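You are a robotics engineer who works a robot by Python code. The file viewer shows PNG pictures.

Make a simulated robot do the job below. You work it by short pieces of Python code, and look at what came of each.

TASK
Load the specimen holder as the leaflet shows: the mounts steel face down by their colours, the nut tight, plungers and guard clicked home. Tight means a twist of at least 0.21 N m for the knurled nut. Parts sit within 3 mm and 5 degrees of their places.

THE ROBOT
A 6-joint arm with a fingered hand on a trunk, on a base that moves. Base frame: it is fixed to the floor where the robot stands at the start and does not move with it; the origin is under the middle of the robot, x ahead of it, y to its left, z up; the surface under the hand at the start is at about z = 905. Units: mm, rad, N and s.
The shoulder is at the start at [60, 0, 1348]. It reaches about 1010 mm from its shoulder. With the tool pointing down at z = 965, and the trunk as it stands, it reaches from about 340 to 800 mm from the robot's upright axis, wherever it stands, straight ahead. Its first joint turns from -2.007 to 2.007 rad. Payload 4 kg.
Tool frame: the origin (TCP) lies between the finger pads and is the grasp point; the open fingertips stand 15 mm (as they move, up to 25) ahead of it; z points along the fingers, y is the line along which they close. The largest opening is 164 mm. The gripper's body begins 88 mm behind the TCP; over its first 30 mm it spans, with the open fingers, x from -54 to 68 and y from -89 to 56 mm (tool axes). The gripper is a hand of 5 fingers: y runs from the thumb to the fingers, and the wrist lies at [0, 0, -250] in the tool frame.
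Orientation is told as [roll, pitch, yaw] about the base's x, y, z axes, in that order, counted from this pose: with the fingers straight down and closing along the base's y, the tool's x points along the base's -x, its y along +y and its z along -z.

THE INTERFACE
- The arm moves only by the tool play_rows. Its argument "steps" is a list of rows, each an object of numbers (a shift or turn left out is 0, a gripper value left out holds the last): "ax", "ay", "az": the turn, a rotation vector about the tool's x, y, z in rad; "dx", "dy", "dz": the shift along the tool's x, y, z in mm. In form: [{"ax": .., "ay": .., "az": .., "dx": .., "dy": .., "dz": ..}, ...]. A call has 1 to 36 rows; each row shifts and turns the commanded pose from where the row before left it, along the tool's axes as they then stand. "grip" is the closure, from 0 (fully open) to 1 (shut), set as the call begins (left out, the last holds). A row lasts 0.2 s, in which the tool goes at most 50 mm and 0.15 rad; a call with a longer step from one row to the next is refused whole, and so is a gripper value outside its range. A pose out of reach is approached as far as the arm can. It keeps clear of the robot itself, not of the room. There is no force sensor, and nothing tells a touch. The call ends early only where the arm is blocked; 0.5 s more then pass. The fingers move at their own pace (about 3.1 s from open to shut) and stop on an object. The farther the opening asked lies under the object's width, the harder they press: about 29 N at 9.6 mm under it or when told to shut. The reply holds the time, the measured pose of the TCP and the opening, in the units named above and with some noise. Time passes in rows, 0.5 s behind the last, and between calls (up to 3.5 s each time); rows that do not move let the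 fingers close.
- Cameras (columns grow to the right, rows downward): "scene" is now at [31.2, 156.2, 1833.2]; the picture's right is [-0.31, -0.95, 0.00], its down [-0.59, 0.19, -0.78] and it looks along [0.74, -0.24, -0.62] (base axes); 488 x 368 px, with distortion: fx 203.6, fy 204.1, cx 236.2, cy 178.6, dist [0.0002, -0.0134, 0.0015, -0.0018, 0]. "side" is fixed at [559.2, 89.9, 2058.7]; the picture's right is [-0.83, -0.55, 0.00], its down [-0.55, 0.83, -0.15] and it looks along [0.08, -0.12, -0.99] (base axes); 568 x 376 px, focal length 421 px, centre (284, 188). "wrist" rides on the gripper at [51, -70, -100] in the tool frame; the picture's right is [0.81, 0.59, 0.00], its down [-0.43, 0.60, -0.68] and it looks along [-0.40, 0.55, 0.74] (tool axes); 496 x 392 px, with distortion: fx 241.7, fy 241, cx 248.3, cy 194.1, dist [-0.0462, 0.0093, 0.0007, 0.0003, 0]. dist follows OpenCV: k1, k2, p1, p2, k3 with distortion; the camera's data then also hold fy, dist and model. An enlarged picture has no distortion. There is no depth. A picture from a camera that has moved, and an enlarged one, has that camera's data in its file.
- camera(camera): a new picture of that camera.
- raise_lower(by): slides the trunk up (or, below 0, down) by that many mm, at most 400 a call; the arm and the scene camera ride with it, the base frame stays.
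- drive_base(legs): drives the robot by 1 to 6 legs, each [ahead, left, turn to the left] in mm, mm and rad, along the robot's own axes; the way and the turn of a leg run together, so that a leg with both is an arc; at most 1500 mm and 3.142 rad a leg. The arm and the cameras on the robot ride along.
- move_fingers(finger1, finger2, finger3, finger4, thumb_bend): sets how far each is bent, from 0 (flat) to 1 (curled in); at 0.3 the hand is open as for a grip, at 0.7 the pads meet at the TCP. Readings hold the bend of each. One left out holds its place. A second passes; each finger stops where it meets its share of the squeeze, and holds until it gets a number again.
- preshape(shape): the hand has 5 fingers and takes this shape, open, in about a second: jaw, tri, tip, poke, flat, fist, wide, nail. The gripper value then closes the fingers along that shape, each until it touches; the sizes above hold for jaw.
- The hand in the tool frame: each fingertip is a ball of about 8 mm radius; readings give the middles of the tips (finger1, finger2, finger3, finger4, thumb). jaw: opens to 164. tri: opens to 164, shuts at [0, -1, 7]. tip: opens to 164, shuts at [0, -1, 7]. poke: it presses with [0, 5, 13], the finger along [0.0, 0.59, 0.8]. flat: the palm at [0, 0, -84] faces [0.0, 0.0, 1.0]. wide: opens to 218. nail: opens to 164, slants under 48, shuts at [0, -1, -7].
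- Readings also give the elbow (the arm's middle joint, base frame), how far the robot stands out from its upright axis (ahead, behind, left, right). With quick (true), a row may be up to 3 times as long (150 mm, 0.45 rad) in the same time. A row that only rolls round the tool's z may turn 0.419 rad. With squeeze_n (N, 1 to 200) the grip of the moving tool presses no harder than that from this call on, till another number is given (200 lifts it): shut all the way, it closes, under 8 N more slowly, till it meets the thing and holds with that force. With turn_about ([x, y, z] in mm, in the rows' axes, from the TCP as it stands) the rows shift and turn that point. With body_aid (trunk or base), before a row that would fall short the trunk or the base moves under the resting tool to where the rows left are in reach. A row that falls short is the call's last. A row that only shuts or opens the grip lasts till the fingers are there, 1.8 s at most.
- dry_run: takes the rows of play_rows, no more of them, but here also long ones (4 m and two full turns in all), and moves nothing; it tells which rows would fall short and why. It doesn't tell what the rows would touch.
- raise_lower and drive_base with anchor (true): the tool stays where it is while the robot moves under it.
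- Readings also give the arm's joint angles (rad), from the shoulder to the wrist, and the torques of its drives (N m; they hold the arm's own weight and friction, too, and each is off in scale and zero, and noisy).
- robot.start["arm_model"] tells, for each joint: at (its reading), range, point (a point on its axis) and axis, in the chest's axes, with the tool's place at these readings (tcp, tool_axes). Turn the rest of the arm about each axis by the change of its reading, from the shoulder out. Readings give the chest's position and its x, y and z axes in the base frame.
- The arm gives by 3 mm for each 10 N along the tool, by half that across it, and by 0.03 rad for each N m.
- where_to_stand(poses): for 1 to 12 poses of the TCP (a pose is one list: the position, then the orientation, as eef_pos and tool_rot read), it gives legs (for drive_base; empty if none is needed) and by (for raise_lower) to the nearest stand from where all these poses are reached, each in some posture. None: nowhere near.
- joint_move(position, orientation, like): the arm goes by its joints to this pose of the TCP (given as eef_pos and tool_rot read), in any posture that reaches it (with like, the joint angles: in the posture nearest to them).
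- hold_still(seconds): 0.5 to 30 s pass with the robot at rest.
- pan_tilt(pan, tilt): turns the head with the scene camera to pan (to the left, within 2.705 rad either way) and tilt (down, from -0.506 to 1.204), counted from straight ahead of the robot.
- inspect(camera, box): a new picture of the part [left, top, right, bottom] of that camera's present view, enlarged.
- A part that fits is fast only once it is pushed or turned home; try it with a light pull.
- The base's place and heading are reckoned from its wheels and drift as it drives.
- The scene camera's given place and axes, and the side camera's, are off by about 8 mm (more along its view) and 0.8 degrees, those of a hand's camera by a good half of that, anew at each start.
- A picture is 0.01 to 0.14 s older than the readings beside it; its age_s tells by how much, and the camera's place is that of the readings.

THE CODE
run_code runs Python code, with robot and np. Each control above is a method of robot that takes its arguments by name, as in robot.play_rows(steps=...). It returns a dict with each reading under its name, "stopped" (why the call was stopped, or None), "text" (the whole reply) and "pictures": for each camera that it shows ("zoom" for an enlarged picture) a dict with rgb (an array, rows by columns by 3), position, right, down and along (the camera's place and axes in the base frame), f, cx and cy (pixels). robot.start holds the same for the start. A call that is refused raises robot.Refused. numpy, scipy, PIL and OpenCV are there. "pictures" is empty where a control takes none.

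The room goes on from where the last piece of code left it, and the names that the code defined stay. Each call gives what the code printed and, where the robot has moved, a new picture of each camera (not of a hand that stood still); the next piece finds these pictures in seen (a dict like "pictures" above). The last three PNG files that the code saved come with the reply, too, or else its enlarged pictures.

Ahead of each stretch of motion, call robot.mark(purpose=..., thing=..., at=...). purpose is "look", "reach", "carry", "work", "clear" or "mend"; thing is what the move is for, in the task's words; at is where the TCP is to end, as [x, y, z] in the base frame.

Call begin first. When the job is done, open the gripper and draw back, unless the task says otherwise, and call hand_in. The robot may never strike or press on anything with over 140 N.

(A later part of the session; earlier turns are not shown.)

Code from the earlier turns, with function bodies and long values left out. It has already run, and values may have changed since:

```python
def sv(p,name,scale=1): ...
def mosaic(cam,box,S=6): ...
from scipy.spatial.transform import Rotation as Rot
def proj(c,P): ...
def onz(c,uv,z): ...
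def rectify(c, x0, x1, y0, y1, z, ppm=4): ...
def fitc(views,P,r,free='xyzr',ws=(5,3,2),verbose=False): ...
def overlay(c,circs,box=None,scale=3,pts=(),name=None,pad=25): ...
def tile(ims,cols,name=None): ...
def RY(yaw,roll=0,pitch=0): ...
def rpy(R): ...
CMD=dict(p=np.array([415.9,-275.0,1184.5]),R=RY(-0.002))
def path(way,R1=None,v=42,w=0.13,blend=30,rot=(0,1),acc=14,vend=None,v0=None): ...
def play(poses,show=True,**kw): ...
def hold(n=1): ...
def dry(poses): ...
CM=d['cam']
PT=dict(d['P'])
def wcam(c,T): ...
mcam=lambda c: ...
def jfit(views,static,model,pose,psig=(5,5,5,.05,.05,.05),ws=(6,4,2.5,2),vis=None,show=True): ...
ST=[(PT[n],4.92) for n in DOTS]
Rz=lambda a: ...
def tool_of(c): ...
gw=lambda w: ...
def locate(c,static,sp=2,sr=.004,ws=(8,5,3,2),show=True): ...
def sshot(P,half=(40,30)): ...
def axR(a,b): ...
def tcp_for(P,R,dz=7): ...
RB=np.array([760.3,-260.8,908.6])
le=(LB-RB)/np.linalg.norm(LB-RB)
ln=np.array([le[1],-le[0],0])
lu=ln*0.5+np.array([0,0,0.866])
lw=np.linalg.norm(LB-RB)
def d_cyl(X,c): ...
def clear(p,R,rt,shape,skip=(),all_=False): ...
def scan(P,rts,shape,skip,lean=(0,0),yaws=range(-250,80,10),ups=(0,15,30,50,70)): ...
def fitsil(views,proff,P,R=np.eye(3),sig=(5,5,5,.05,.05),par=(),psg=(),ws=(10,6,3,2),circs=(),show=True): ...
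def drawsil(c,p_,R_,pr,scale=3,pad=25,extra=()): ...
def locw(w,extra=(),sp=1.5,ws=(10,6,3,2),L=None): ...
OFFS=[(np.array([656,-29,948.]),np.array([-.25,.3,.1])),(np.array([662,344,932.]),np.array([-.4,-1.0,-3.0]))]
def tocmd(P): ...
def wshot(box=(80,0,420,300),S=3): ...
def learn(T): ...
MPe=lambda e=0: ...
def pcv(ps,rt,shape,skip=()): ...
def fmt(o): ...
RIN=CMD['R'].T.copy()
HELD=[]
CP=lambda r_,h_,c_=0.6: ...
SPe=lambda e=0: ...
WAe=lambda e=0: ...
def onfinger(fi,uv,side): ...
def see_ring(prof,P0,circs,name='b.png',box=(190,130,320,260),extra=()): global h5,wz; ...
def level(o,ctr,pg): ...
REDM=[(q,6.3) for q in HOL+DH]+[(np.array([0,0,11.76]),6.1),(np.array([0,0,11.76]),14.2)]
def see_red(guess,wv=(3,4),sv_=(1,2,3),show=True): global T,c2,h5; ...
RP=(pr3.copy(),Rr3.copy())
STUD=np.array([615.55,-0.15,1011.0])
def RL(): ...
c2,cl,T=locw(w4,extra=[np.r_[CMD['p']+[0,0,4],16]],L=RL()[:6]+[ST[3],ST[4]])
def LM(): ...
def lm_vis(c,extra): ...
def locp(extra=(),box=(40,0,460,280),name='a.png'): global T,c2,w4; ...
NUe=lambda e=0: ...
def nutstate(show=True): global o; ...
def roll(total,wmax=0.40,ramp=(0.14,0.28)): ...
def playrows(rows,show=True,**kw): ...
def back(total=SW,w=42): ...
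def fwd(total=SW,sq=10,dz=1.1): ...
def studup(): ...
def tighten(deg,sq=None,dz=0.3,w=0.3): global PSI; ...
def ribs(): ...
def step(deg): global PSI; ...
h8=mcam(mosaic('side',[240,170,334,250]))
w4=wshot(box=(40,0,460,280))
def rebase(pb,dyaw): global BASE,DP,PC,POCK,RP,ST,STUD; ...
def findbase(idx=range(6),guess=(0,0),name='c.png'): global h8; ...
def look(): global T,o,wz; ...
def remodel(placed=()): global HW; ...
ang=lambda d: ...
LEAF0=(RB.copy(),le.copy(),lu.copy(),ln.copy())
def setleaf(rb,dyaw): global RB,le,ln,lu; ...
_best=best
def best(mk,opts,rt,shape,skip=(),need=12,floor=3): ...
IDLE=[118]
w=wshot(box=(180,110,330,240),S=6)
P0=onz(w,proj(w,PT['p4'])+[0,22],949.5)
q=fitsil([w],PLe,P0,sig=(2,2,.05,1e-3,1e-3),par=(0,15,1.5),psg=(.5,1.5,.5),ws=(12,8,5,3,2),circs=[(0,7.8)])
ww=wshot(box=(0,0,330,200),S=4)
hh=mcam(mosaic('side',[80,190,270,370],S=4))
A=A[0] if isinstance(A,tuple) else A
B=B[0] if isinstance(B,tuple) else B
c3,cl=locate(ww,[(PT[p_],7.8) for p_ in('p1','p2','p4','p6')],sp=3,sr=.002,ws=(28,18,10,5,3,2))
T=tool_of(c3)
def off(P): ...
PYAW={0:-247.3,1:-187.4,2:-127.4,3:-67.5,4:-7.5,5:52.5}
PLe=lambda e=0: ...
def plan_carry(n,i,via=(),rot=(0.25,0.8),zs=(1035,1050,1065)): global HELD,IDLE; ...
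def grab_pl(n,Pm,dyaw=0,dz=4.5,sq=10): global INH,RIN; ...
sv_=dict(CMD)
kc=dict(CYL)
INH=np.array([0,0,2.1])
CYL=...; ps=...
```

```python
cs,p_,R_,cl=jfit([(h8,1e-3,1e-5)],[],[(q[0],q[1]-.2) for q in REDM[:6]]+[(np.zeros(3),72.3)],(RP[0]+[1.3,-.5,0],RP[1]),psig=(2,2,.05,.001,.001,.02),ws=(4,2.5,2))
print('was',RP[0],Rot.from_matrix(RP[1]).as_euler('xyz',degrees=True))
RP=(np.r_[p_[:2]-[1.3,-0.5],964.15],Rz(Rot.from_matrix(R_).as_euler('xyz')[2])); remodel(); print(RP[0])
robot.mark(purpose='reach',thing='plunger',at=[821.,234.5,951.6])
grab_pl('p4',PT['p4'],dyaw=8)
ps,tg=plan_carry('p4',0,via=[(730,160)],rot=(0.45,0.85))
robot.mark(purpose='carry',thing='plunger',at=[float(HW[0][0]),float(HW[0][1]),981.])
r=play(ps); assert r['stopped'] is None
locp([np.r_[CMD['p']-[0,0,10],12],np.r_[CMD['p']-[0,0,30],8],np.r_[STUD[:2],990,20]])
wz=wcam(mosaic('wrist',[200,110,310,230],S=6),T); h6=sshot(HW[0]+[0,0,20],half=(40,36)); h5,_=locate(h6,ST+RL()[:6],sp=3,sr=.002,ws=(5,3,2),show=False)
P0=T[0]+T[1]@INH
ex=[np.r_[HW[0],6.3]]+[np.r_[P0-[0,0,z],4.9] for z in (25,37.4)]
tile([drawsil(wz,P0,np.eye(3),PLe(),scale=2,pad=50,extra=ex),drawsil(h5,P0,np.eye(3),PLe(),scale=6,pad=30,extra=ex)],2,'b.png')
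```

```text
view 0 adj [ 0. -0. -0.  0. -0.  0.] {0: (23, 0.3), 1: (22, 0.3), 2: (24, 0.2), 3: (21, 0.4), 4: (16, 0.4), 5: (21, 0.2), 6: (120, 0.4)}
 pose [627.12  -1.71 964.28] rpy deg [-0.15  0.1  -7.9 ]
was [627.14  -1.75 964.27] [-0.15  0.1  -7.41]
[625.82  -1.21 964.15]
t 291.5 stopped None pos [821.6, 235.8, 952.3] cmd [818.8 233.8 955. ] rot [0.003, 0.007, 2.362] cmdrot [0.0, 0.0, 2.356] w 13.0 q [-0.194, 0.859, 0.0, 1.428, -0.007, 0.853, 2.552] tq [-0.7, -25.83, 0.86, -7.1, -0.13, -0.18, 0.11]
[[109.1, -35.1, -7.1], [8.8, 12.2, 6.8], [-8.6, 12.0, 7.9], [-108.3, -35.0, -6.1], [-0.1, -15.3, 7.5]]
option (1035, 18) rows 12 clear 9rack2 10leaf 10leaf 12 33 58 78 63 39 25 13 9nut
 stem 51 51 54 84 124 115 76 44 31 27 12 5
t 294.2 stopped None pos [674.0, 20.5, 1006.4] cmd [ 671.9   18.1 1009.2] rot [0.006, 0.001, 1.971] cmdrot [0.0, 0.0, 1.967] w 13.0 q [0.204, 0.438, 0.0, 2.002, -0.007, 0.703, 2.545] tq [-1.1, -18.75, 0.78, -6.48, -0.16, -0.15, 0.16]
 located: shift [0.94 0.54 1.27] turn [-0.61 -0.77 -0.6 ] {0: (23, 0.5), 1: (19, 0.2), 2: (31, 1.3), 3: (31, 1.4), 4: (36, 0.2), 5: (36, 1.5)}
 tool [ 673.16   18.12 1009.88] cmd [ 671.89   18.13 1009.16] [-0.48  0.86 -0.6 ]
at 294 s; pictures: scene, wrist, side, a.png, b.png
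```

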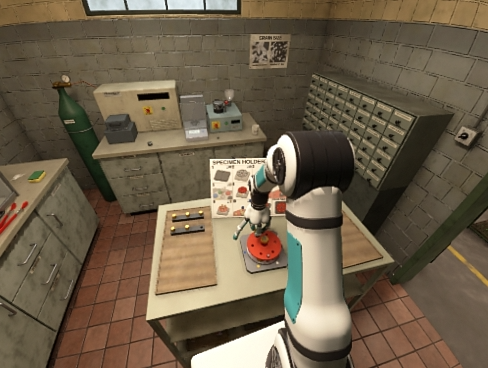

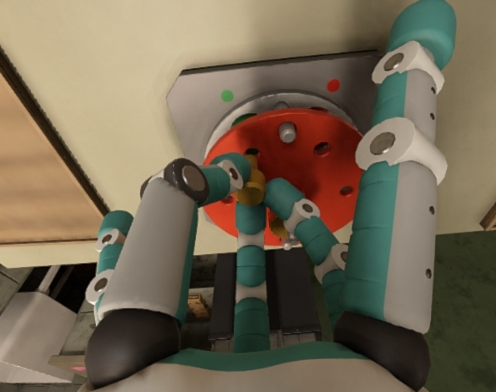

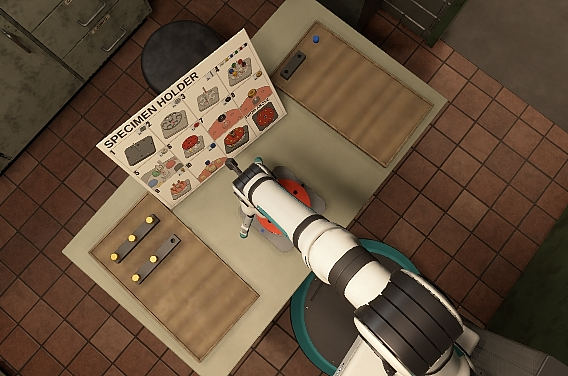

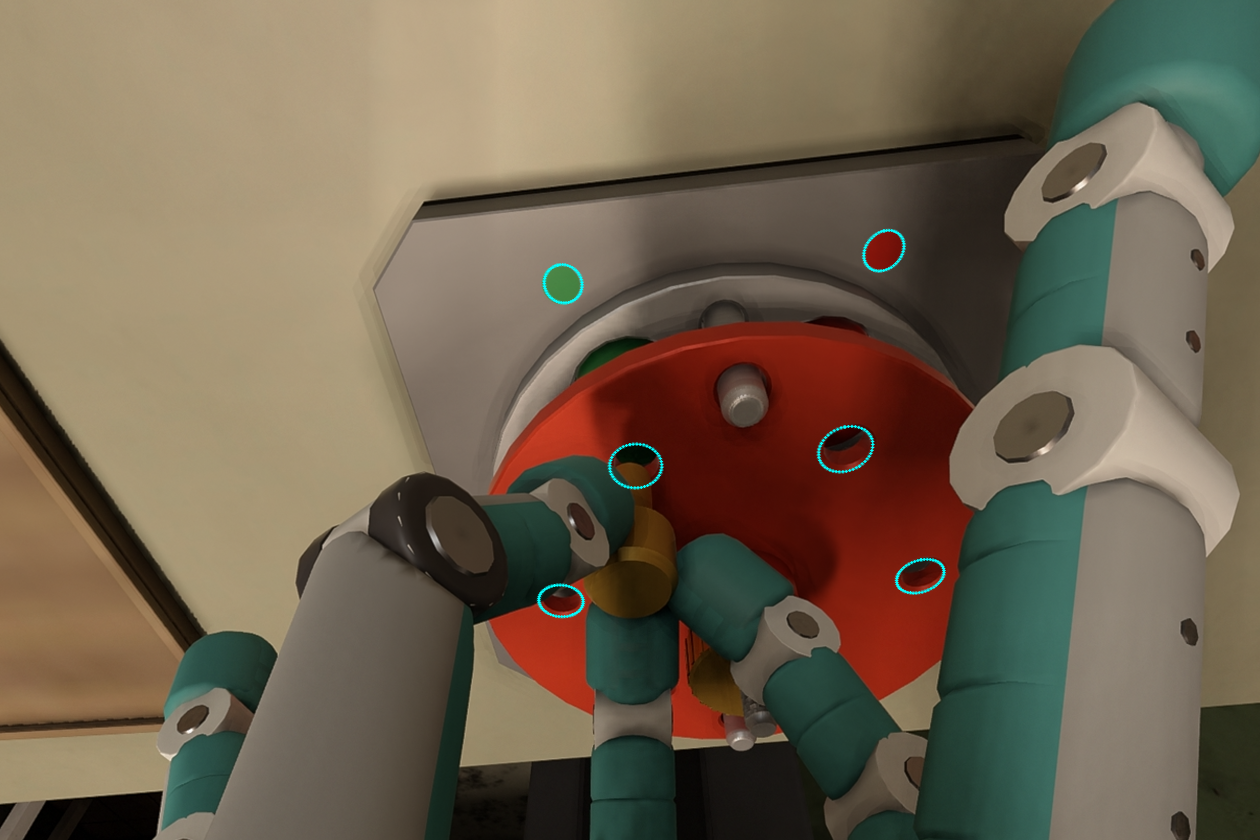

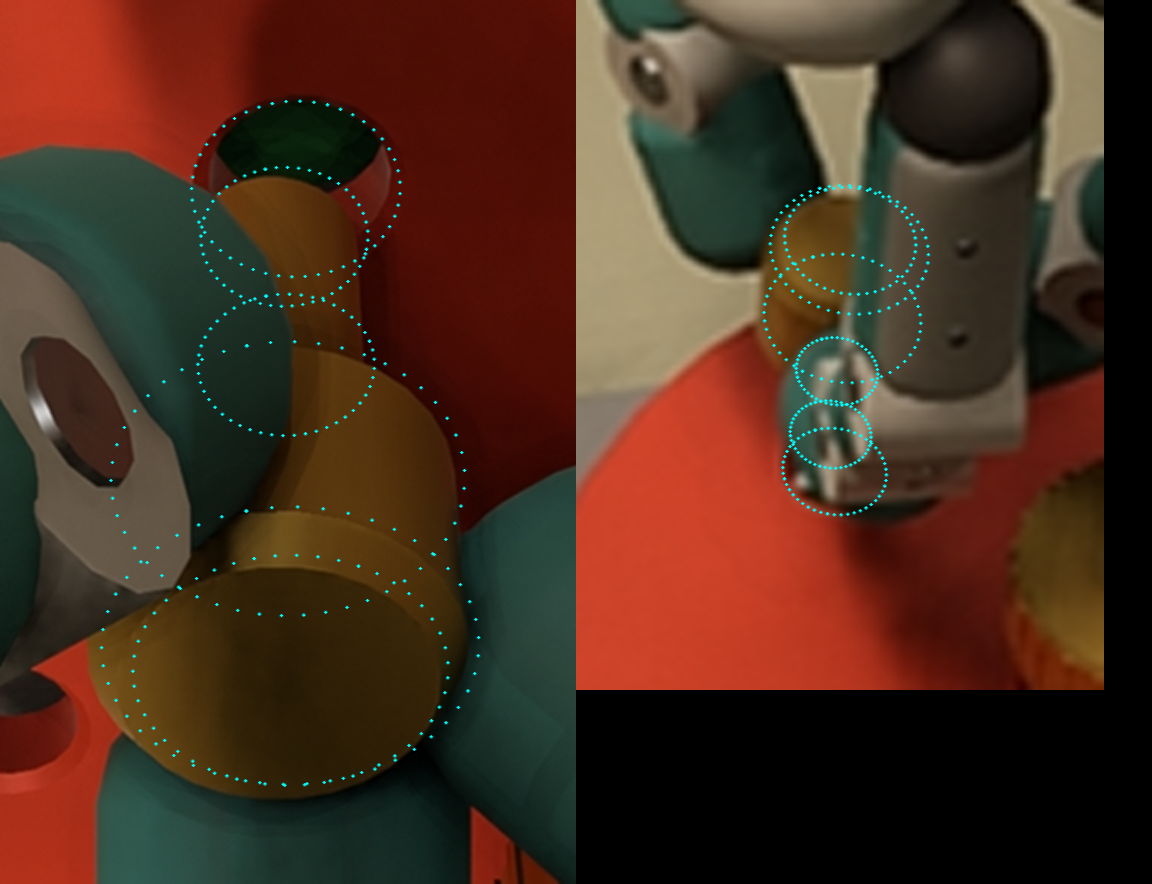

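```python
def fit_pl(i,L=36.8,stem=True,show=True,P0=None):
    ca=np.degrees(np.arctan2(*(wz['position']-T[0])[1::-1])); Z=lambda z: np.array([0,0,-z])
    M=[(Z(0),7.75,ca-180,ca+180),(Z(1.65),9.35,ca-125,ca+10),(Z(1.65),9.35,ca+75,ca+125),(Z(14.7),9.35,ca-85,ca-8)]+([(Z(L),4.85,ca-85,ca+35)] if stem else [])
    P0=T[0]+T[1]@INH if P0 is None else P0; R0_=axR((T[1]@RIN)[:,2],np.zeros(3))
    x=fitc([wz],P0,7.75,free='xy',ws=(14,8,4))
    cs,p_,R_,cl=jfit([(wz,1e-3,1e-5)],[],M,(x[:3],np.eye(3)),psig=(2,2,1.5,.04,.04,1e-4),ws=(9,6,4,2.5,2),show=show)
    return p_,R_,cl
hx=fitc([(wz,-13-80,-13+50)],HW[0],6.35,free='xy',ws=(6,3,2)); print('hole seen',hx,HW[0])
p_,R_,cl=fit_pl(0,stem=False); print('no stem: tip',p_-R_[:,2]*37-hx[:3])
for L in (36,36.8,37.6):
    p_,R_,cl=fit_pl(0,L); print(L,'tip',p_-R_[:,2]*L-hx[:3])
p_,R_,cl=fit_pl(0,36.8,show=False)
tile([overlay(wz,cl+[hx],scale=2.4,pad=30),overlay(h5,cl+[hx],scale=7,pad=30)],2,'b.png')
```

```text
hole seen [672.21  17.81 964.15   6.35] [672.13  17.59 964.15]
 view 0 adj [-0.  0. -0. -0. -0.  0.] {0: (69, 2.6), 1: (111, 0.3), 2: (110, 0.4), 3: (120, 0.1)}
 pose [ 673.83   18.55 1008.83] rpy deg [0.12 0.34 0.  ]
no stem: tip [1.39 0.81 7.68]
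 view 0 adj [-0. -0. -0. -0.  0.  0.] {0: (65, 0.7), 1: (105, 1.9), 2: (113, 0.4), 3: (120, 0.2), 4: (61, 0.2)}
 pose [ 673.47   18.63 1008.6 ] rpy deg [-0.04 -1.22  0.  ]
36 tip [2.02 0.8  8.45]
 view 0 adj [-0.  0. -0. -0. -0.  0.] {0: (61, 2.3), 1: (112, 0.3), 2: (110, 0.4), 3: (120, 0.2), 4: (59, 0.2)}
 pose [ 673.81   18.54 1008.81] rpy deg [0.22 0.05 0.  ]
36.8 tip [1.56 0.88 7.86]
 view 0 adj [-0.  0. -0. -0. -0.  0.] {0: (87, 0.7), 1: (111, 0.4), 2: (112, 0.9), 3: (120, 0.4), 4: (60, 0.2)}
 pose [ 674.55   18.31 1009.84] rpy deg [0.5  0.98 0.  ]
37.6 tip [1.7  0.84 8.1 ]
at 294 s; pictures: b.png
```

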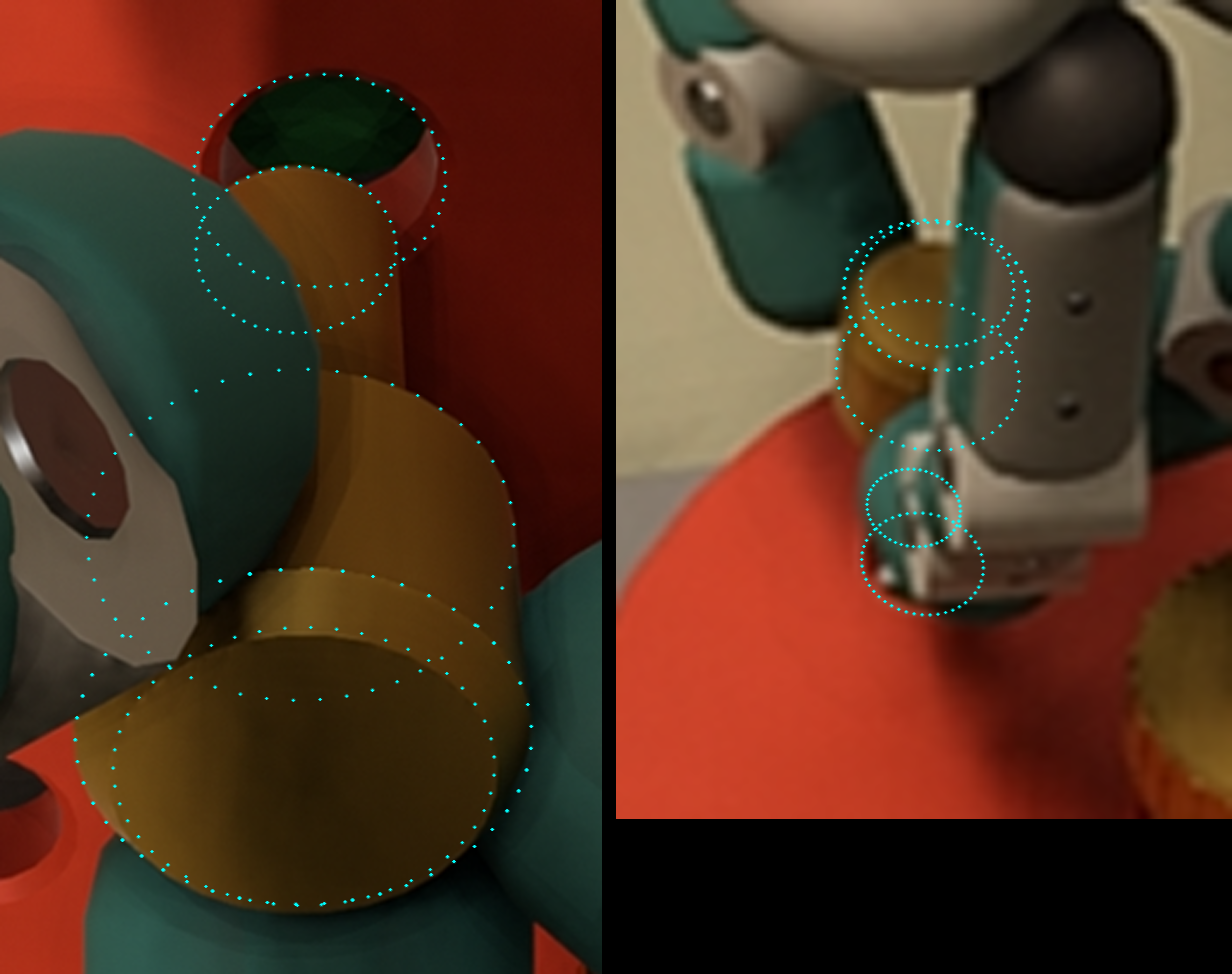

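```python
PLe=lambda e=0:[(0,7.72+e),(-1.85,9.53+e),(-15.0,9.53+e)]
def fit_pl(i,L=37.5,stem=True,show=True,P0=None):
    ca=np.degrees(np.arctan2(*(wz['position']-T[0])[1::-1])); Z=lambda z: np.array([0,0,-z])
    M=[(Z(0),7.72,ca-180,ca+180),(Z(1.85),9.53,ca-125,ca+10),(Z(1.85),9.53,ca+75,ca+125),(Z(15.0),9.53,ca-85,ca-8)]+([(Z(L),4.9,ca-85,ca+35)] if stem else [])
    P0=T[0]+T[1]@INH if P0 is None else P0
    x=fitc([wz],P0,7.72,free='xy',ws=(14,8,4))
    cs,p_,R_,cl=jfit([(wz,1e-3,1e-5)],[],M,(x[:3],np.eye(3)),psig=(2,2,1.0,.04,.04,1e-4),ws=(9,6,4,2.5,2),show=show)
    return p_,R_,cl
p_,R_,cl=fit_pl(0); tip=p_-R_[:,2]*37.5; print('tip',tip-hx[:3],'top rel tool',T[1].T@(p_-T[0]))
tile([overlay(wz,cl+[hx],scale=2.4,pad=30),overlay(h5,cl+[hx],scale=7,pad=30)],2,'b.png')
```

```text
view 0 adj [ 0. -0.  0.  0.  0.  0.] {0: (47, 0.8), 1: (113, 0.3), 2: (109, 0.2), 3: (120, 0.1), 4: (60, 0.2)}
 pose [ 672.1    18.94 1007.07] rpy deg [ 0.13 -0.13 -0.  ]
tip [-0.03  1.22  5.42] top rel tool [-1.17  0.67  2.81]
at 294 s; pictures: b.png
```

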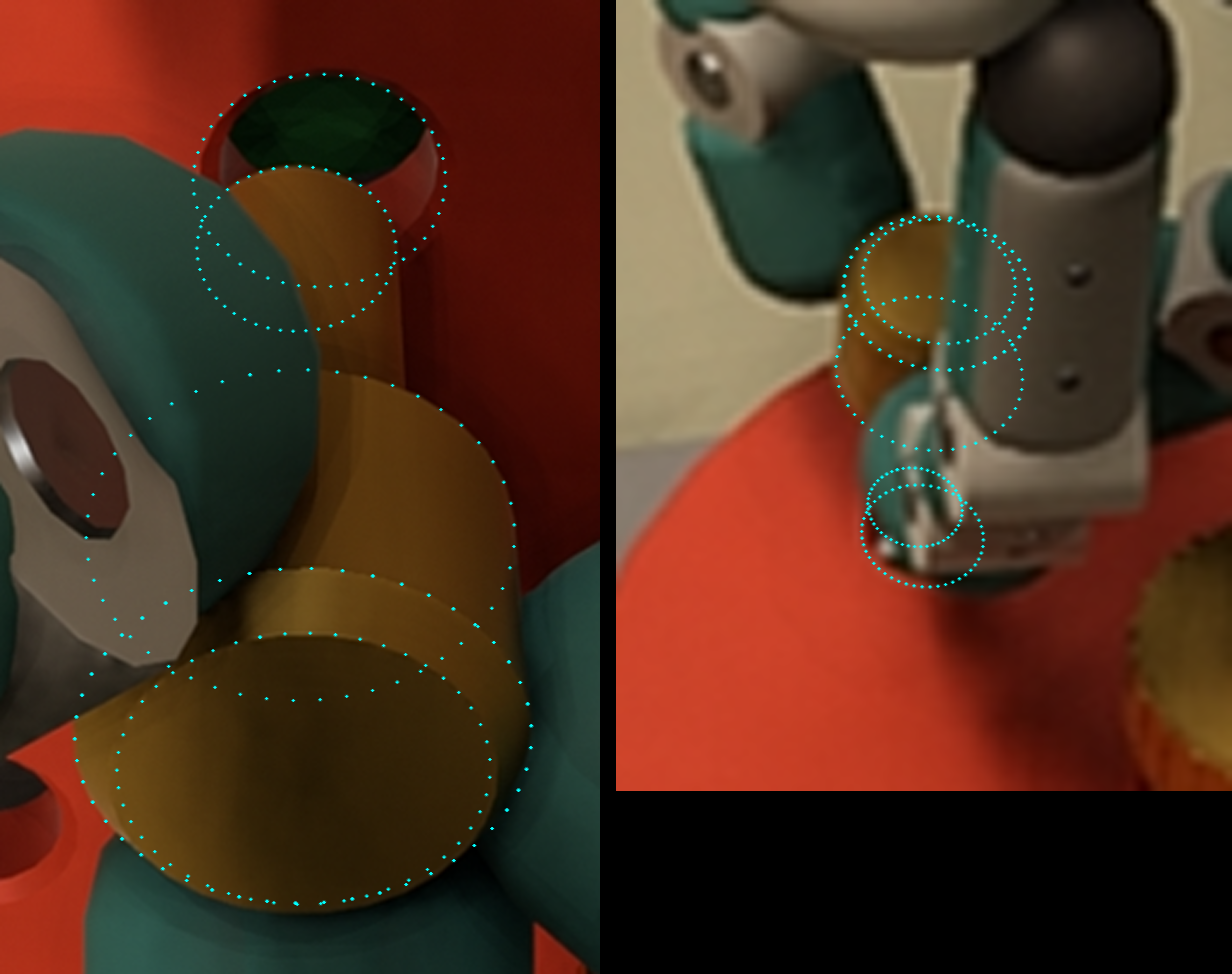

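```python
learn(T); d_=np.r_[hx[:2]-tip[:2],983.3-p_[2]]
r=play(path([CMD['p']+np.r_[d_[:2],-2.5],CMD['p']+d_],v=5,acc=2.5,blend=1,vend=1.5)); assert r['stopped'] is None; print(r['fingertips'])
def plstate(i,name='b.png'):
    global wz,pp
    locp([np.r_[CMD['p']-[0,0,10],14],np.r_[STUD[:2],990,20]],name=None)
    wz=wcam(mosaic('wrist',[200,110,310,230],S=6),T)
    p_,R_,cl=fit_pl(i,stem=False,show=False,P0=T[0]+T[1]@PINH); pp=p_
    print('head top',p_,'off hole',(p_-HW[i]),'tilt',np.degrees(R_[:2,2]),'rel tool',T[1].T@(p_-T[0]),'tool-cmd',T[0]-CMD['p'])
    if name: overlay(wz,cl+[np.r_[HW[i],9.53]],scale=2.2,pad=50,name=name)
PINH=T[1].T@(p_-T[0]); plstate(0)
```

```text
t 295.7 stopped None pos [674.1, 17.8, 984.5] cmd [671.9  16.9 985.4] rot [0.006, 0.002, 1.971] cmdrot [0.0, 0.0, 1.967] w 13.1 q [0.208, 0.487, 0.0, 2.0, -0.009, 0.654, 2.543] tq [-0.56, -18.92, 0.72, -6.18, -0.05, -0.27, 0.02]
[[96.6, -31.1, 1.5], [8.8, 12.2, 6.8], [-8.6, 12.0, 7.9], [-89.4, -28.3, 5.1], [-0.1, -15.3, 7.5]]
 located: shift [ 0.62 -0.43  0.67] turn [-1.5  -0.38 -1.11] {0: (30, 0.2), 1: (18, 1.6), 2: (29, 1.4), 3: (36, 0.2), 4: (36, 1.4)}
 tool [673.73  16.35 986.55] cmd [671.92  16.91 985.39] [ 0.23  1.53 -1.11]
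head top [672.69  17.14 983.78] off hole [ 0.56 -0.45 19.63] tilt [ 0.46 -0.54] rel tool [-1.14  0.65  2.77] tool-cmd [ 1.8  -0.56  1.15]
at 296 s; pictures: scene, wrist, side, b.png
```

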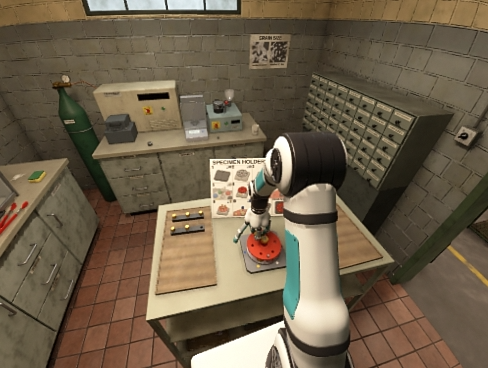

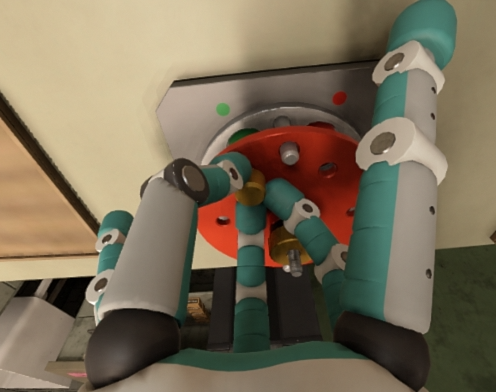

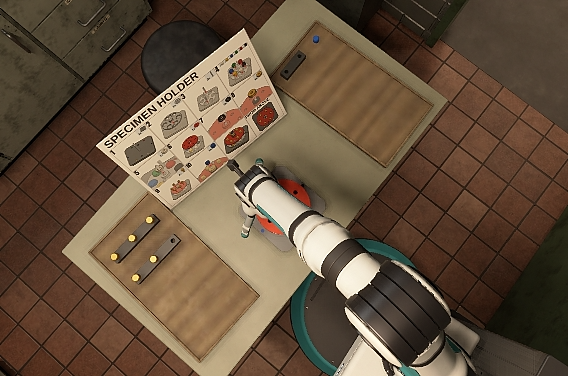

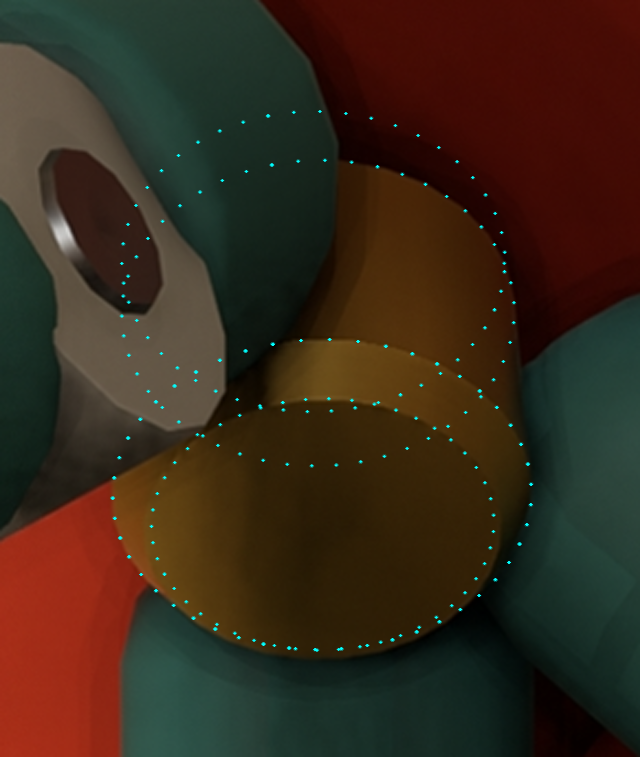

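```python
robot.mark(purpose='work',thing='plunger',at=[float(HW[0][0]),float(HW[0][1]),981.])
r=play(path([CMD['p']+[-.3,0.3,-4.5]],v=2,acc=2),grip=1.0,squeeze_n=15); print(r['fingertips'])
plstate(0)
r=play(path([CMD['p']+[0,0,-3]],v=2,acc=2)); print(r['fingertips'])
plstate(0,'c.png')
```

```text
t 296.5 stopped None pos [674.0, 18.3, 980.0] cmd [671.6  17.2 980.9] rot [0.006, 0.002, 1.971] cmdrot [0.0, 0.0, 1.967] w 14.1 q [0.208, 0.494, 0.0, 2.002, -0.009, 0.648, 2.543] tq [-0.67, -19.07, 0.76, -5.54, -0.1, -0.01, 0.1]
[[96.6, -31.1, 1.5], [8.9, 11.0, 6.0], [-8.7, 12.3, 6.7], [-89.4, -28.3, 5.1], [0.4, -14.3, 6.1]]
 located: shift [ 0.93 -0.65  1.36] turn [-0.99  0.41 -0.97] {0: (28, 0.2), 1: (16, 2.0), 2: (26, 1.5), 3: (36, 0.1), 4: (36, 1.5)}
 tool [673.65  16.47 982.82] cmd [671.62  17.21 980.89] [ 0.76  0.76 -0.97]
head top [672.47  17.02 980.42] off hole [ 0.35 -0.57 16.27] tilt [ 0.1 -0.4] rel tool [-0.96  0.87  2.4 ] tool-cmd [ 2.02 -0.74  1.92]
t 297.0 stopped None pos [674.4, 18.4, 979.7] cmd [671.6  17.2 977.9] rot [0.005, 0.006, 1.969] cmdrot [0.0, 0.0, 1.967] w 14.9 q [0.206, 0.499, 0.0, 1.998, -0.01, 0.648, 2.546] tq [-0.15, -14.2, 0.73, -4.44, -0.12, -0.41, 0.1]
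[[98.3, -30.6, 1.2], [8.9, 12.3, 6.2], [-8.7, 12.3, 6.7], [-89.4, -28.3, 5.1], [0.4, -14.3, 6.1]]
 located: shift [ 0.99 -0.56  3.37] turn [-1.39  0.5  -1.99] {0: (31, 0.3), 1: (13, 1.6), 2: (26, 1.2), 3: (36, 0.1), 4: (36, 1.2)}
 tool [673.73  16.62 981.82] cmd [671.62  17.21 977.89] [ 1.    1.09 -1.99]
head top [672.46  17.13 979.63] off hole [ 0.33 -0.46 15.48] tilt [ 0.57 -0.72] rel tool [-0.97  0.97  2.19] tool-cmd [ 2.1  -0.59  3.93]
at 297 s; pictures: scene, wrist, side, b.png, c.png
```

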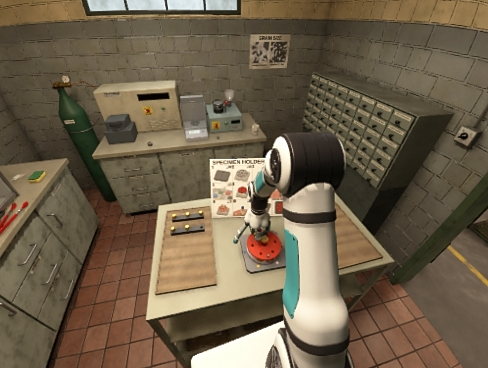

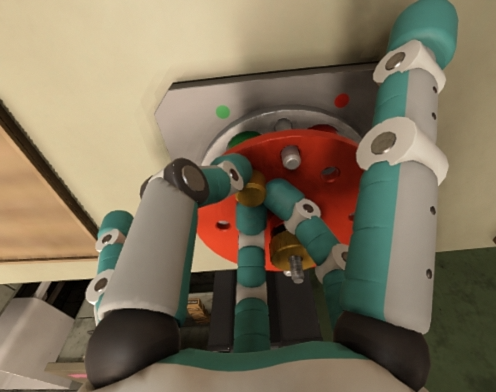

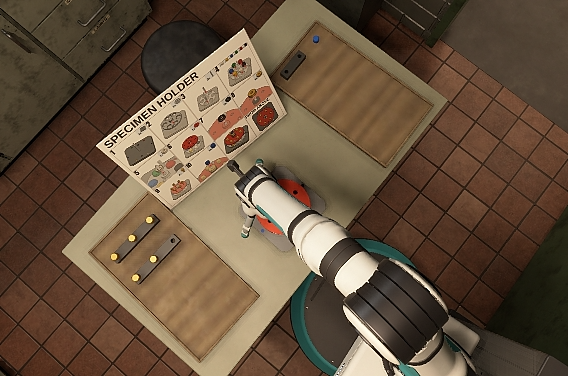

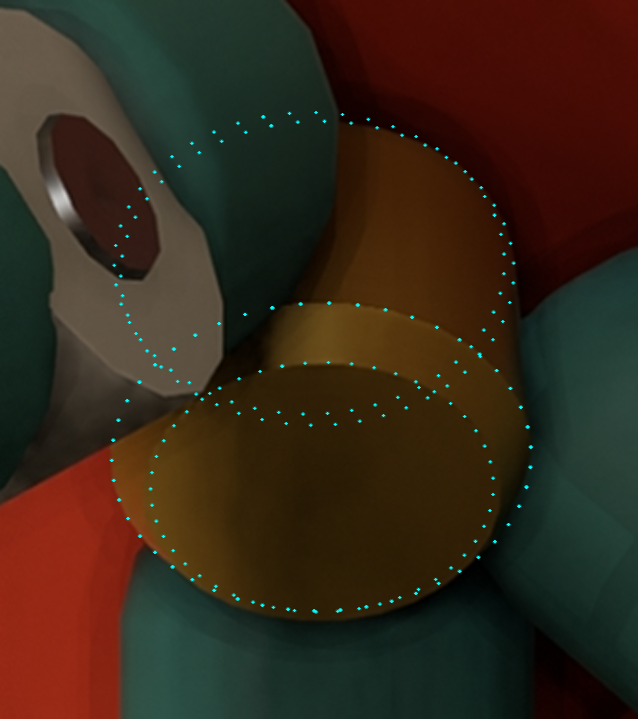

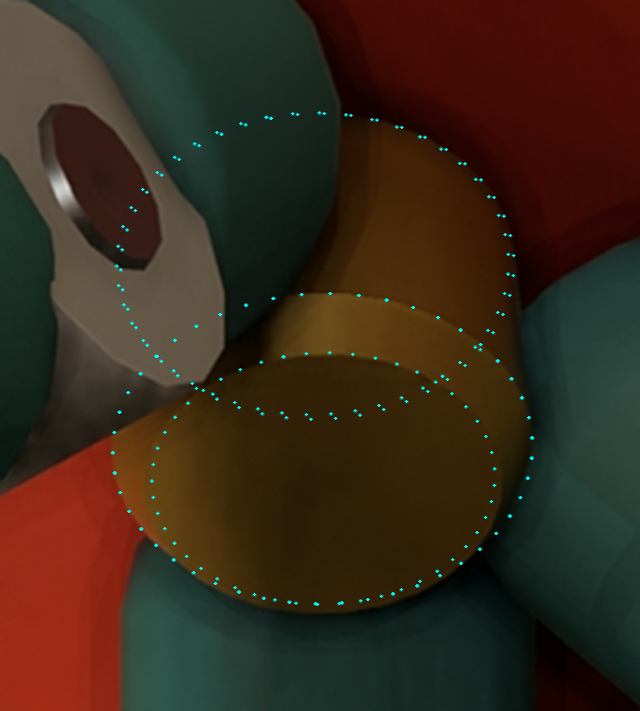

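```python
r=play(path([CMD['p']+[0,0,-3]],v=2,acc=2)); print(r['fingertips'])
plstate(0,'c.png')
```

```text
t 297.5 stopped None pos [674.5, 18.5, 979.6] cmd [671.6  17.2 974.9] rot [0.005, 0.006, 1.969] cmdrot [0.0, 0.0, 1.967] w 15.1 q [0.204, 0.499, 0.0, 1.997, -0.01, 0.646, 2.548] tq [-1.79, -11.77, 0.81, -3.69, 0.05, -0.63, 0.17]
[[98.3, -30.6, 1.2], [8.9, 12.3, 6.2], [-8.7, 12.3, 6.7], [-89.4, -28.3, 5.1], [0.4, -14.3, 6.1]]
 located: shift [-2.26  0.67 -2.36] turn [ 0.05 -0.6  -0.48] {0: (9, 1.5), 1: (15, 1.1), 2: (6, 0.9), 3: (3, 1.7), 4: (36, 0.9)}
 tool [670.56  17.84 973.02] cmd [671.62  17.21 974.89] [-0.57  0.18 -0.48]
head top [669.24  18.34 971.  ] off hole [-2.88  0.75  6.85] tilt [ 0.6  -0.83] rel tool [-0.97  1.02  2.02] tool-cmd [-1.07  0.63 -1.87]
at 298 s; pictures: scene, wrist, side, c.png
```

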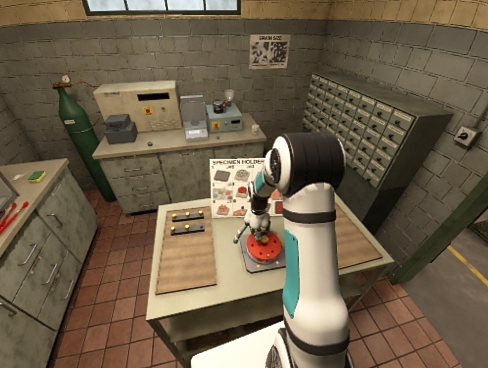

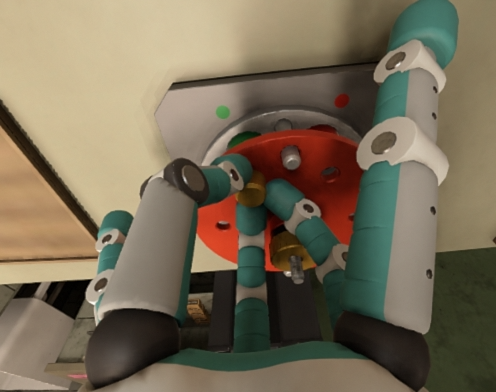

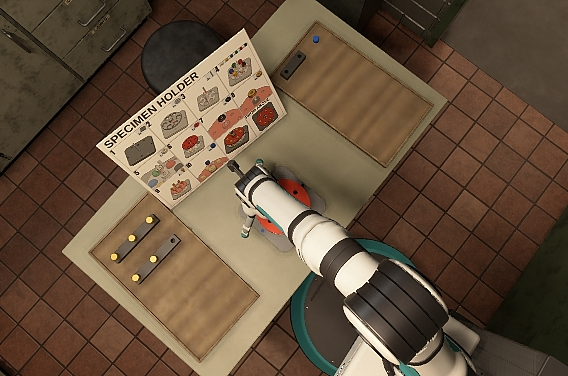

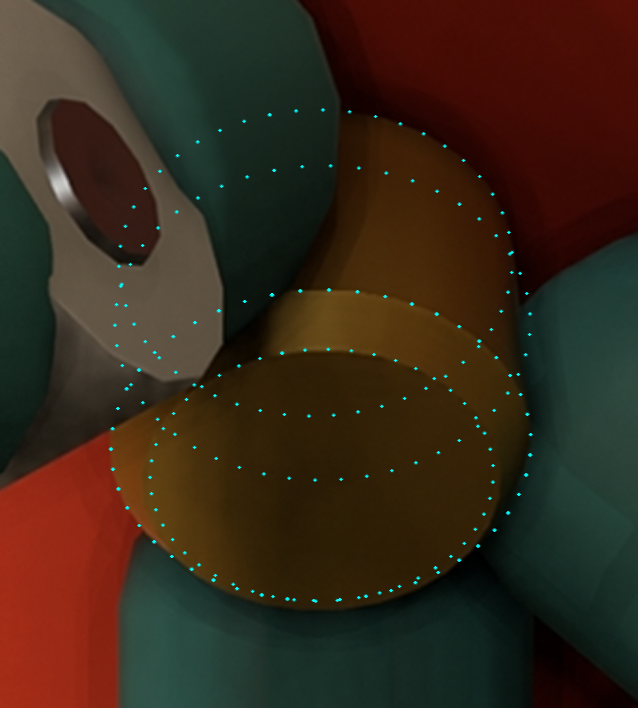

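```python
def locp(extra=(),box=(40,0,460,280),name='a.png',p0=None):
    global w4,c2,T
    w4=wshot(box=box)
    if p0 is not None: w4=wcam(w4,(np.array(p0,float),CMD['R']))
    c2,cl,T=locw(w4,extra=extra,L=lm_vis(w4,extra))
    if name: overlay(c2,cl,box=[0,0,2000,2000],scale=1,name=name)
def plstate(i,name='b.png',p0=None):
    global wz,pp
    locp([np.r_[CMD['p']-[0,0,10],14],np.r_[STUD[:2],990,20]],name=None,p0=p0)
    wz=wcam(mosaic('wrist',[200,110,310,230],S=6),T)
    p_,R_,cl=fit_pl(i,stem=False,show=False,P0=T[0]+T[1]@PINH); pp=p_
    print('head top',p_,'off hole',(p_-HW[i]),'tilt',np.degrees(R_[:2,2]),'rel tool',T[1].T@(p_-T[0]),'tool-cmd',T[0]-CMD['p'])
    if name: overlay(wz,cl+[np.r_[HW[i],9.53]],scale=2.2,pad=50,name=name)
PINH=np.array([-1,1,2.1]); plstate(0,None,p0=[673.7,16.6,981.8])
r=play(path([np.r_[CMD['p'][:2],982.8]],v=3,acc=2)); print(r['fingertips'])
plstate(0,'c.png',p0=[673.7,16.6,982.5])
```

```text
located: shift [ 0.06 -0.08 -0.04] turn [-1.25 -0.06 -1.82] {0: (28, 0.4), 1: (26, 1.3), 2: (36, 0.1), 3: (36, 1.3)}
 tool [673.8   16.57 981.73] cmd [671.62  17.21 974.89] [ 0.42  1.18 -1.82]
head top [672.5   17.07 979.72] off hole [ 0.37 -0.53 15.57] tilt [ 0.63 -0.77] rel tool [-0.96  1.01  2.01] tool-cmd [ 2.18 -0.64  6.84]
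t 298.4 stopped None pos [674.3, 19.5, 981.3] cmd [671.6  17.2 982.8] rot [0.005, 0.004, 1.969] cmdrot [0.0, 0.0, 1.967] w 15.1 q [0.206, 0.494, 0.0, 2.0, -0.009, 0.649, 2.545] tq [-0.61, -19.66, 0.77, -5.81, -0.05, -0.17, 0.02]
[[98.3, -30.6, 1.2], [8.9, 12.3, 6.2], [-8.7, 12.3, 6.7], [-89.4, -28.3, 5.1], [0.4, -14.3, 6.1]]
 located: shift [ 0.32  0.13 -0.2 ] turn [-0.91 -0.08 -1.12] {0: (30, 0.3), 1: (18, 2.1), 2: (27, 1.5), 3: (36, 0.1), 4: (36, 1.5)}
 tool [674.05  16.75 982.27] cmd [671.62  17.21 982.8 ] [ 0.27  0.87 -1.12]
head top [672.66  17.23 980.21] off hole [ 0.54 -0.37 16.06] tilt [ 0.62 -0.7 ] rel tool [-0.98  1.1   2.07] tool-cmd [ 2.43 -0.46 -0.53]
at 298 s; pictures: scene, wrist, side, c.png
```

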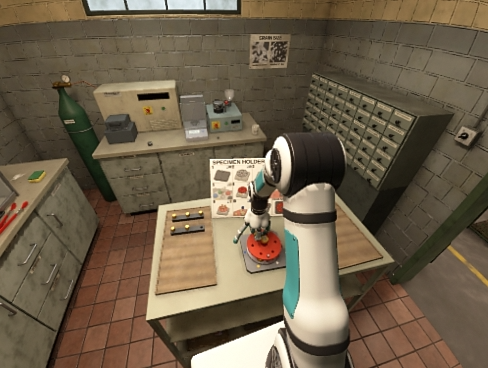

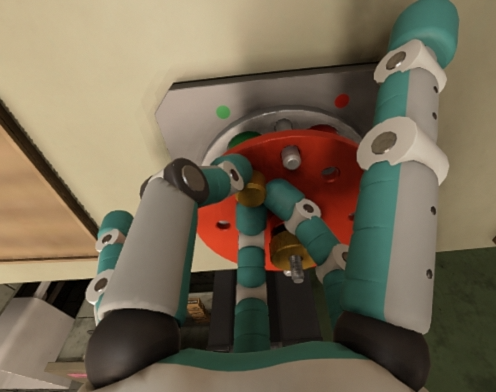

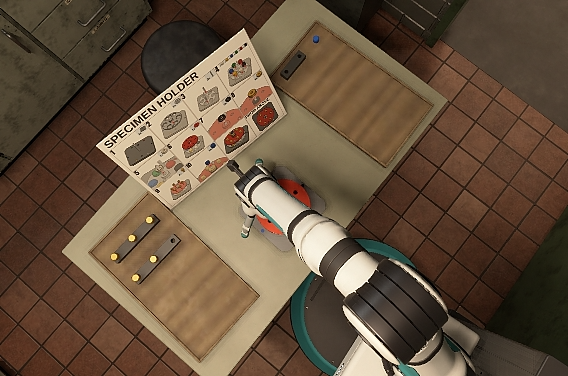

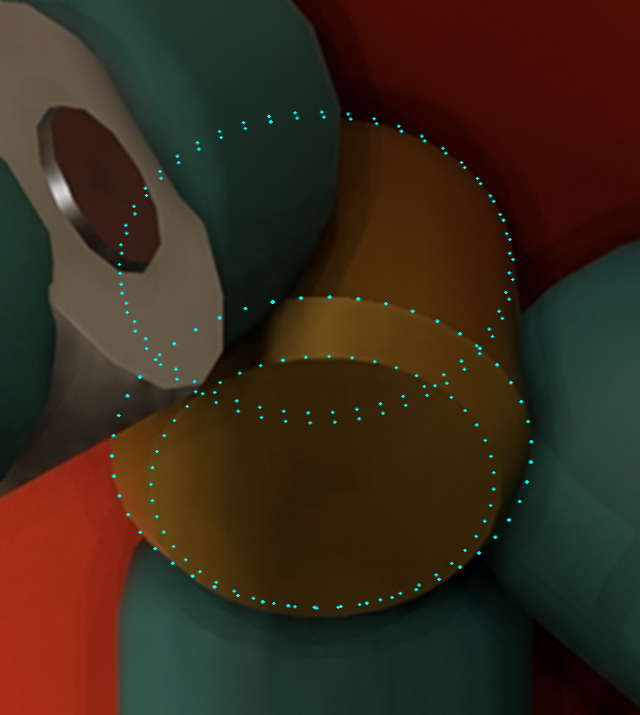

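```python
r=play(path([CMD['p']+[0,0,1.8]],v=2,acc=2)); print(r['fingertips'])
plstate(0,'c.png',p0=[673.9,16.7,983])
```

```text
t 298.9 stopped None pos [674.1, 19.5, 983.2] cmd [671.6  17.2 984.6] rot [0.003, 0.004, 1.969] cmdrot [0.0, 0.0, 1.967] w 15.1 q [0.206, 0.487, 0.0, 2.002, -0.009, 0.653, 2.543] tq [-0.56, -19.09, 0.72, -6.06, -0.1, -0.05, 0.09]
[[98.3, -30.6, 1.2], [8.9, 12.3, 6.2], [-8.7, 12.3, 6.7], [-89.4, -28.3, 5.1], [0.4, -14.3, 6.1]]
 located: shift [-0.18 -0.1   1.89] turn [-0.89  0.05 -0.88] {0: (29, 0.3), 1: (19, 1.7), 2: (27, 1.5), 3: (36, 0.2), 4: (36, 1.5)}
 tool [673.73  16.59 984.88] cmd [671.62  17.21 984.6 ] [ 0.39  0.8  -0.88]
head top [672.4   17.05 982.88] off hole [ 0.27 -0.54 18.73] tilt [ 0.58 -0.7 ] rel tool [-0.94  1.05  1.99] tool-cmd [ 2.11 -0.62  0.28]
at 299 s; pictures: scene, wrist, side, c.png
```

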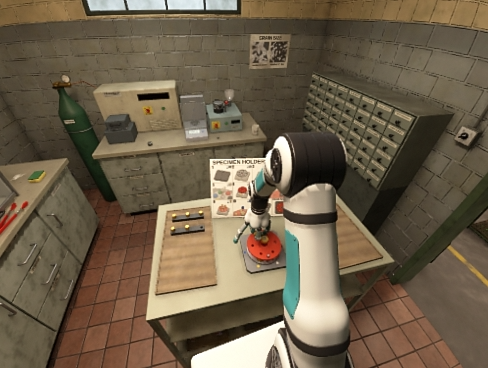

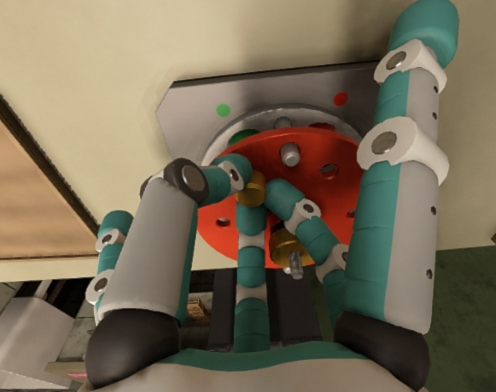

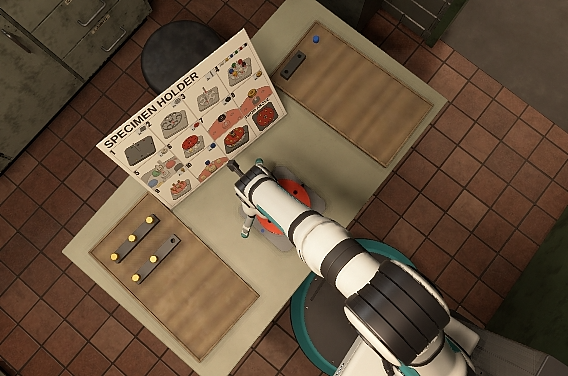

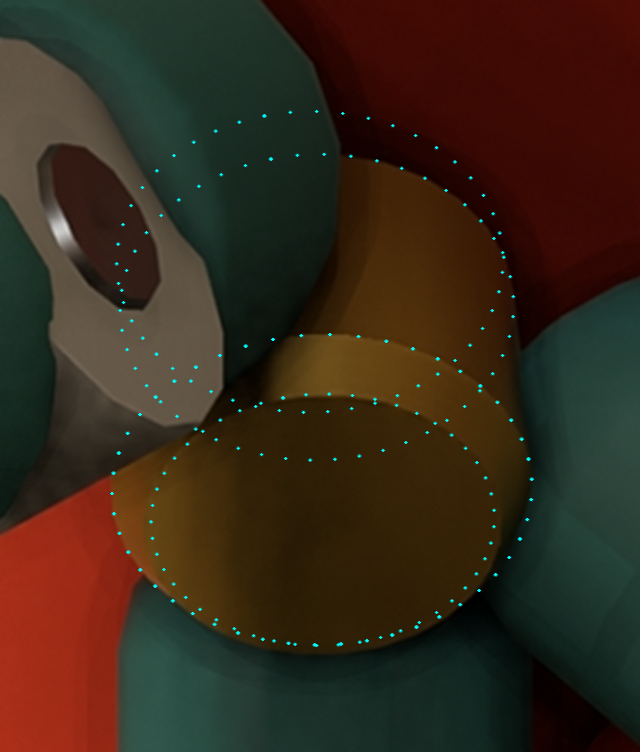

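```python
r=play(path([np.r_[CMD['p'][:2],974.9]],v=4,acc=2),grip=1.0,squeeze_n=20); print(r['fingertips'])
plstate(0,None,p0=[673.7,16.6,981.8])
r=play(path([np.r_[CMD['p'][:2],970.4]],v=3,acc=2)); print(r['fingertips'])
plstate(0,'c.png',p0=[673.7,16.6,981.3])
```

```text
t 299.8 stopped None pos [673.7, 19.9, 980.2] cmd [671.6  17.2 974.9] rot [0.005, 0.006, 1.969] cmdrot [0.0, 0.0, 1.967] w 15.1 q [0.206, 0.501, 0.0, 1.997, -0.01, 0.646, 2.546] tq [-1.84, -12.57, 0.79, -3.35, 0.07, -0.61, 0.15]
[[98.3, -30.6, 1.2], [8.3, 11.8, 5.9], [-8.7, 12.3, 6.7], [-89.4, -28.3, 5.1], [0.4, -14.3, 6.1]]
 located: shift [-0.5  -0.32 -0.18] turn [-0.99  0.35 -1.59] {0: (28, 0.3), 1: (27, 1.4), 2: (36, 0.1), 3: (36, 1.3)}
 tool [673.2   16.33 981.63] cmd [671.62  17.21 974.9 ] [ 0.7   0.78 -1.59]
head top [671.65  16.96 979.68] off hole [-0.47 -0.64 15.53] tilt [ 0.46 -0.85] rel tool [-1.17  1.18  1.95] tool-cmd [ 1.57 -0.88  6.73]
t 300.4 stopped None pos [673.7, 19.9, 980.1] cmd [671.6  17.2 970.4] rot [0.003, 0.006, 1.97] cmdrot [0.0, 0.0, 1.967] w 15.5 q [0.206, 0.501, 0.0, 1.997, -0.012, 0.644, 2.548] tq [-1.67, -7.47, 0.68, -2.1, 0.15, -0.82, 0.15]
[[98.3, -30.6, 1.2], [8.3, 11.8, 5.9], [-8.7, 12.3, 6.7], [-89.4, -28.3, 5.1], [0.4, -14.3, 6.1]]
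 located: shift [-0.5  -0.53  0.06] turn [-0.83  0.61 -2.21] {0: (11, 0.7), 1: (29, 0.4), 2: (20, 1.2), 3: (36, 0.1), 4: (36, 1.0)}
 tool [673.18  16.2  981.4 ] cmd [671.62  17.21 970.4 ] [ 0.88  0.53 -2.21]
head top [671.69  16.84 979.54] off hole [-0.44 -0.75 15.39] tilt [ 0.68 -0.84] rel tool [-1.17  1.14  1.86] tool-cmd [ 1.56 -1.01 11.  ]
at 300 s; pictures: scene, wrist, side, c.png
```

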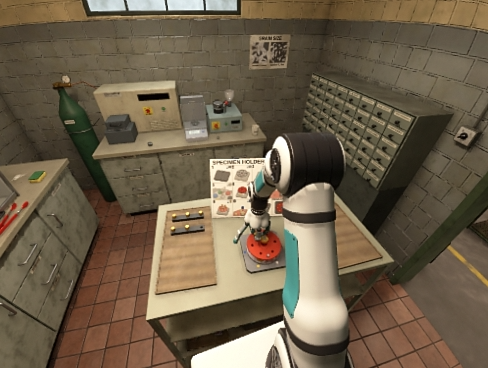

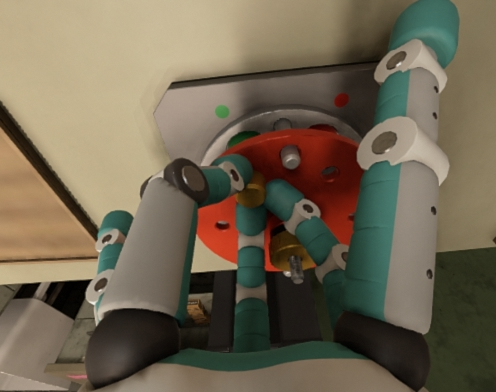

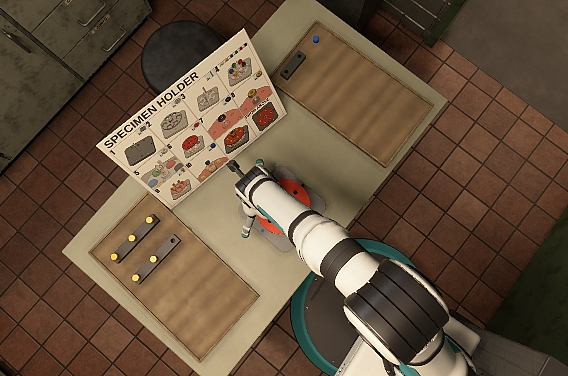

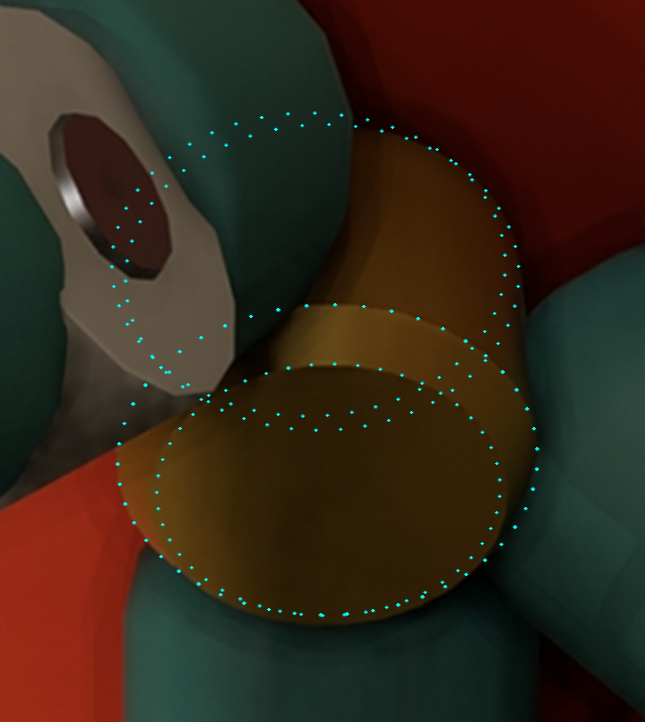

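```python
from PIL import Image
for c in ('side','scene','wrist'):
    r=robot.camera(camera=c); Image.fromarray(r['pictures'][c]['rgb']).resize((r['pictures'][c]['rgb'].shape[1]*2,r['pictures'][c]['rgb'].shape[0]*2),Image.LANCZOS).save(c+'_now.png')
print(r['text'])
```

```text
taken
at 300 s; pictures: side_now.png, scene_now.png, wrist_now.png
```

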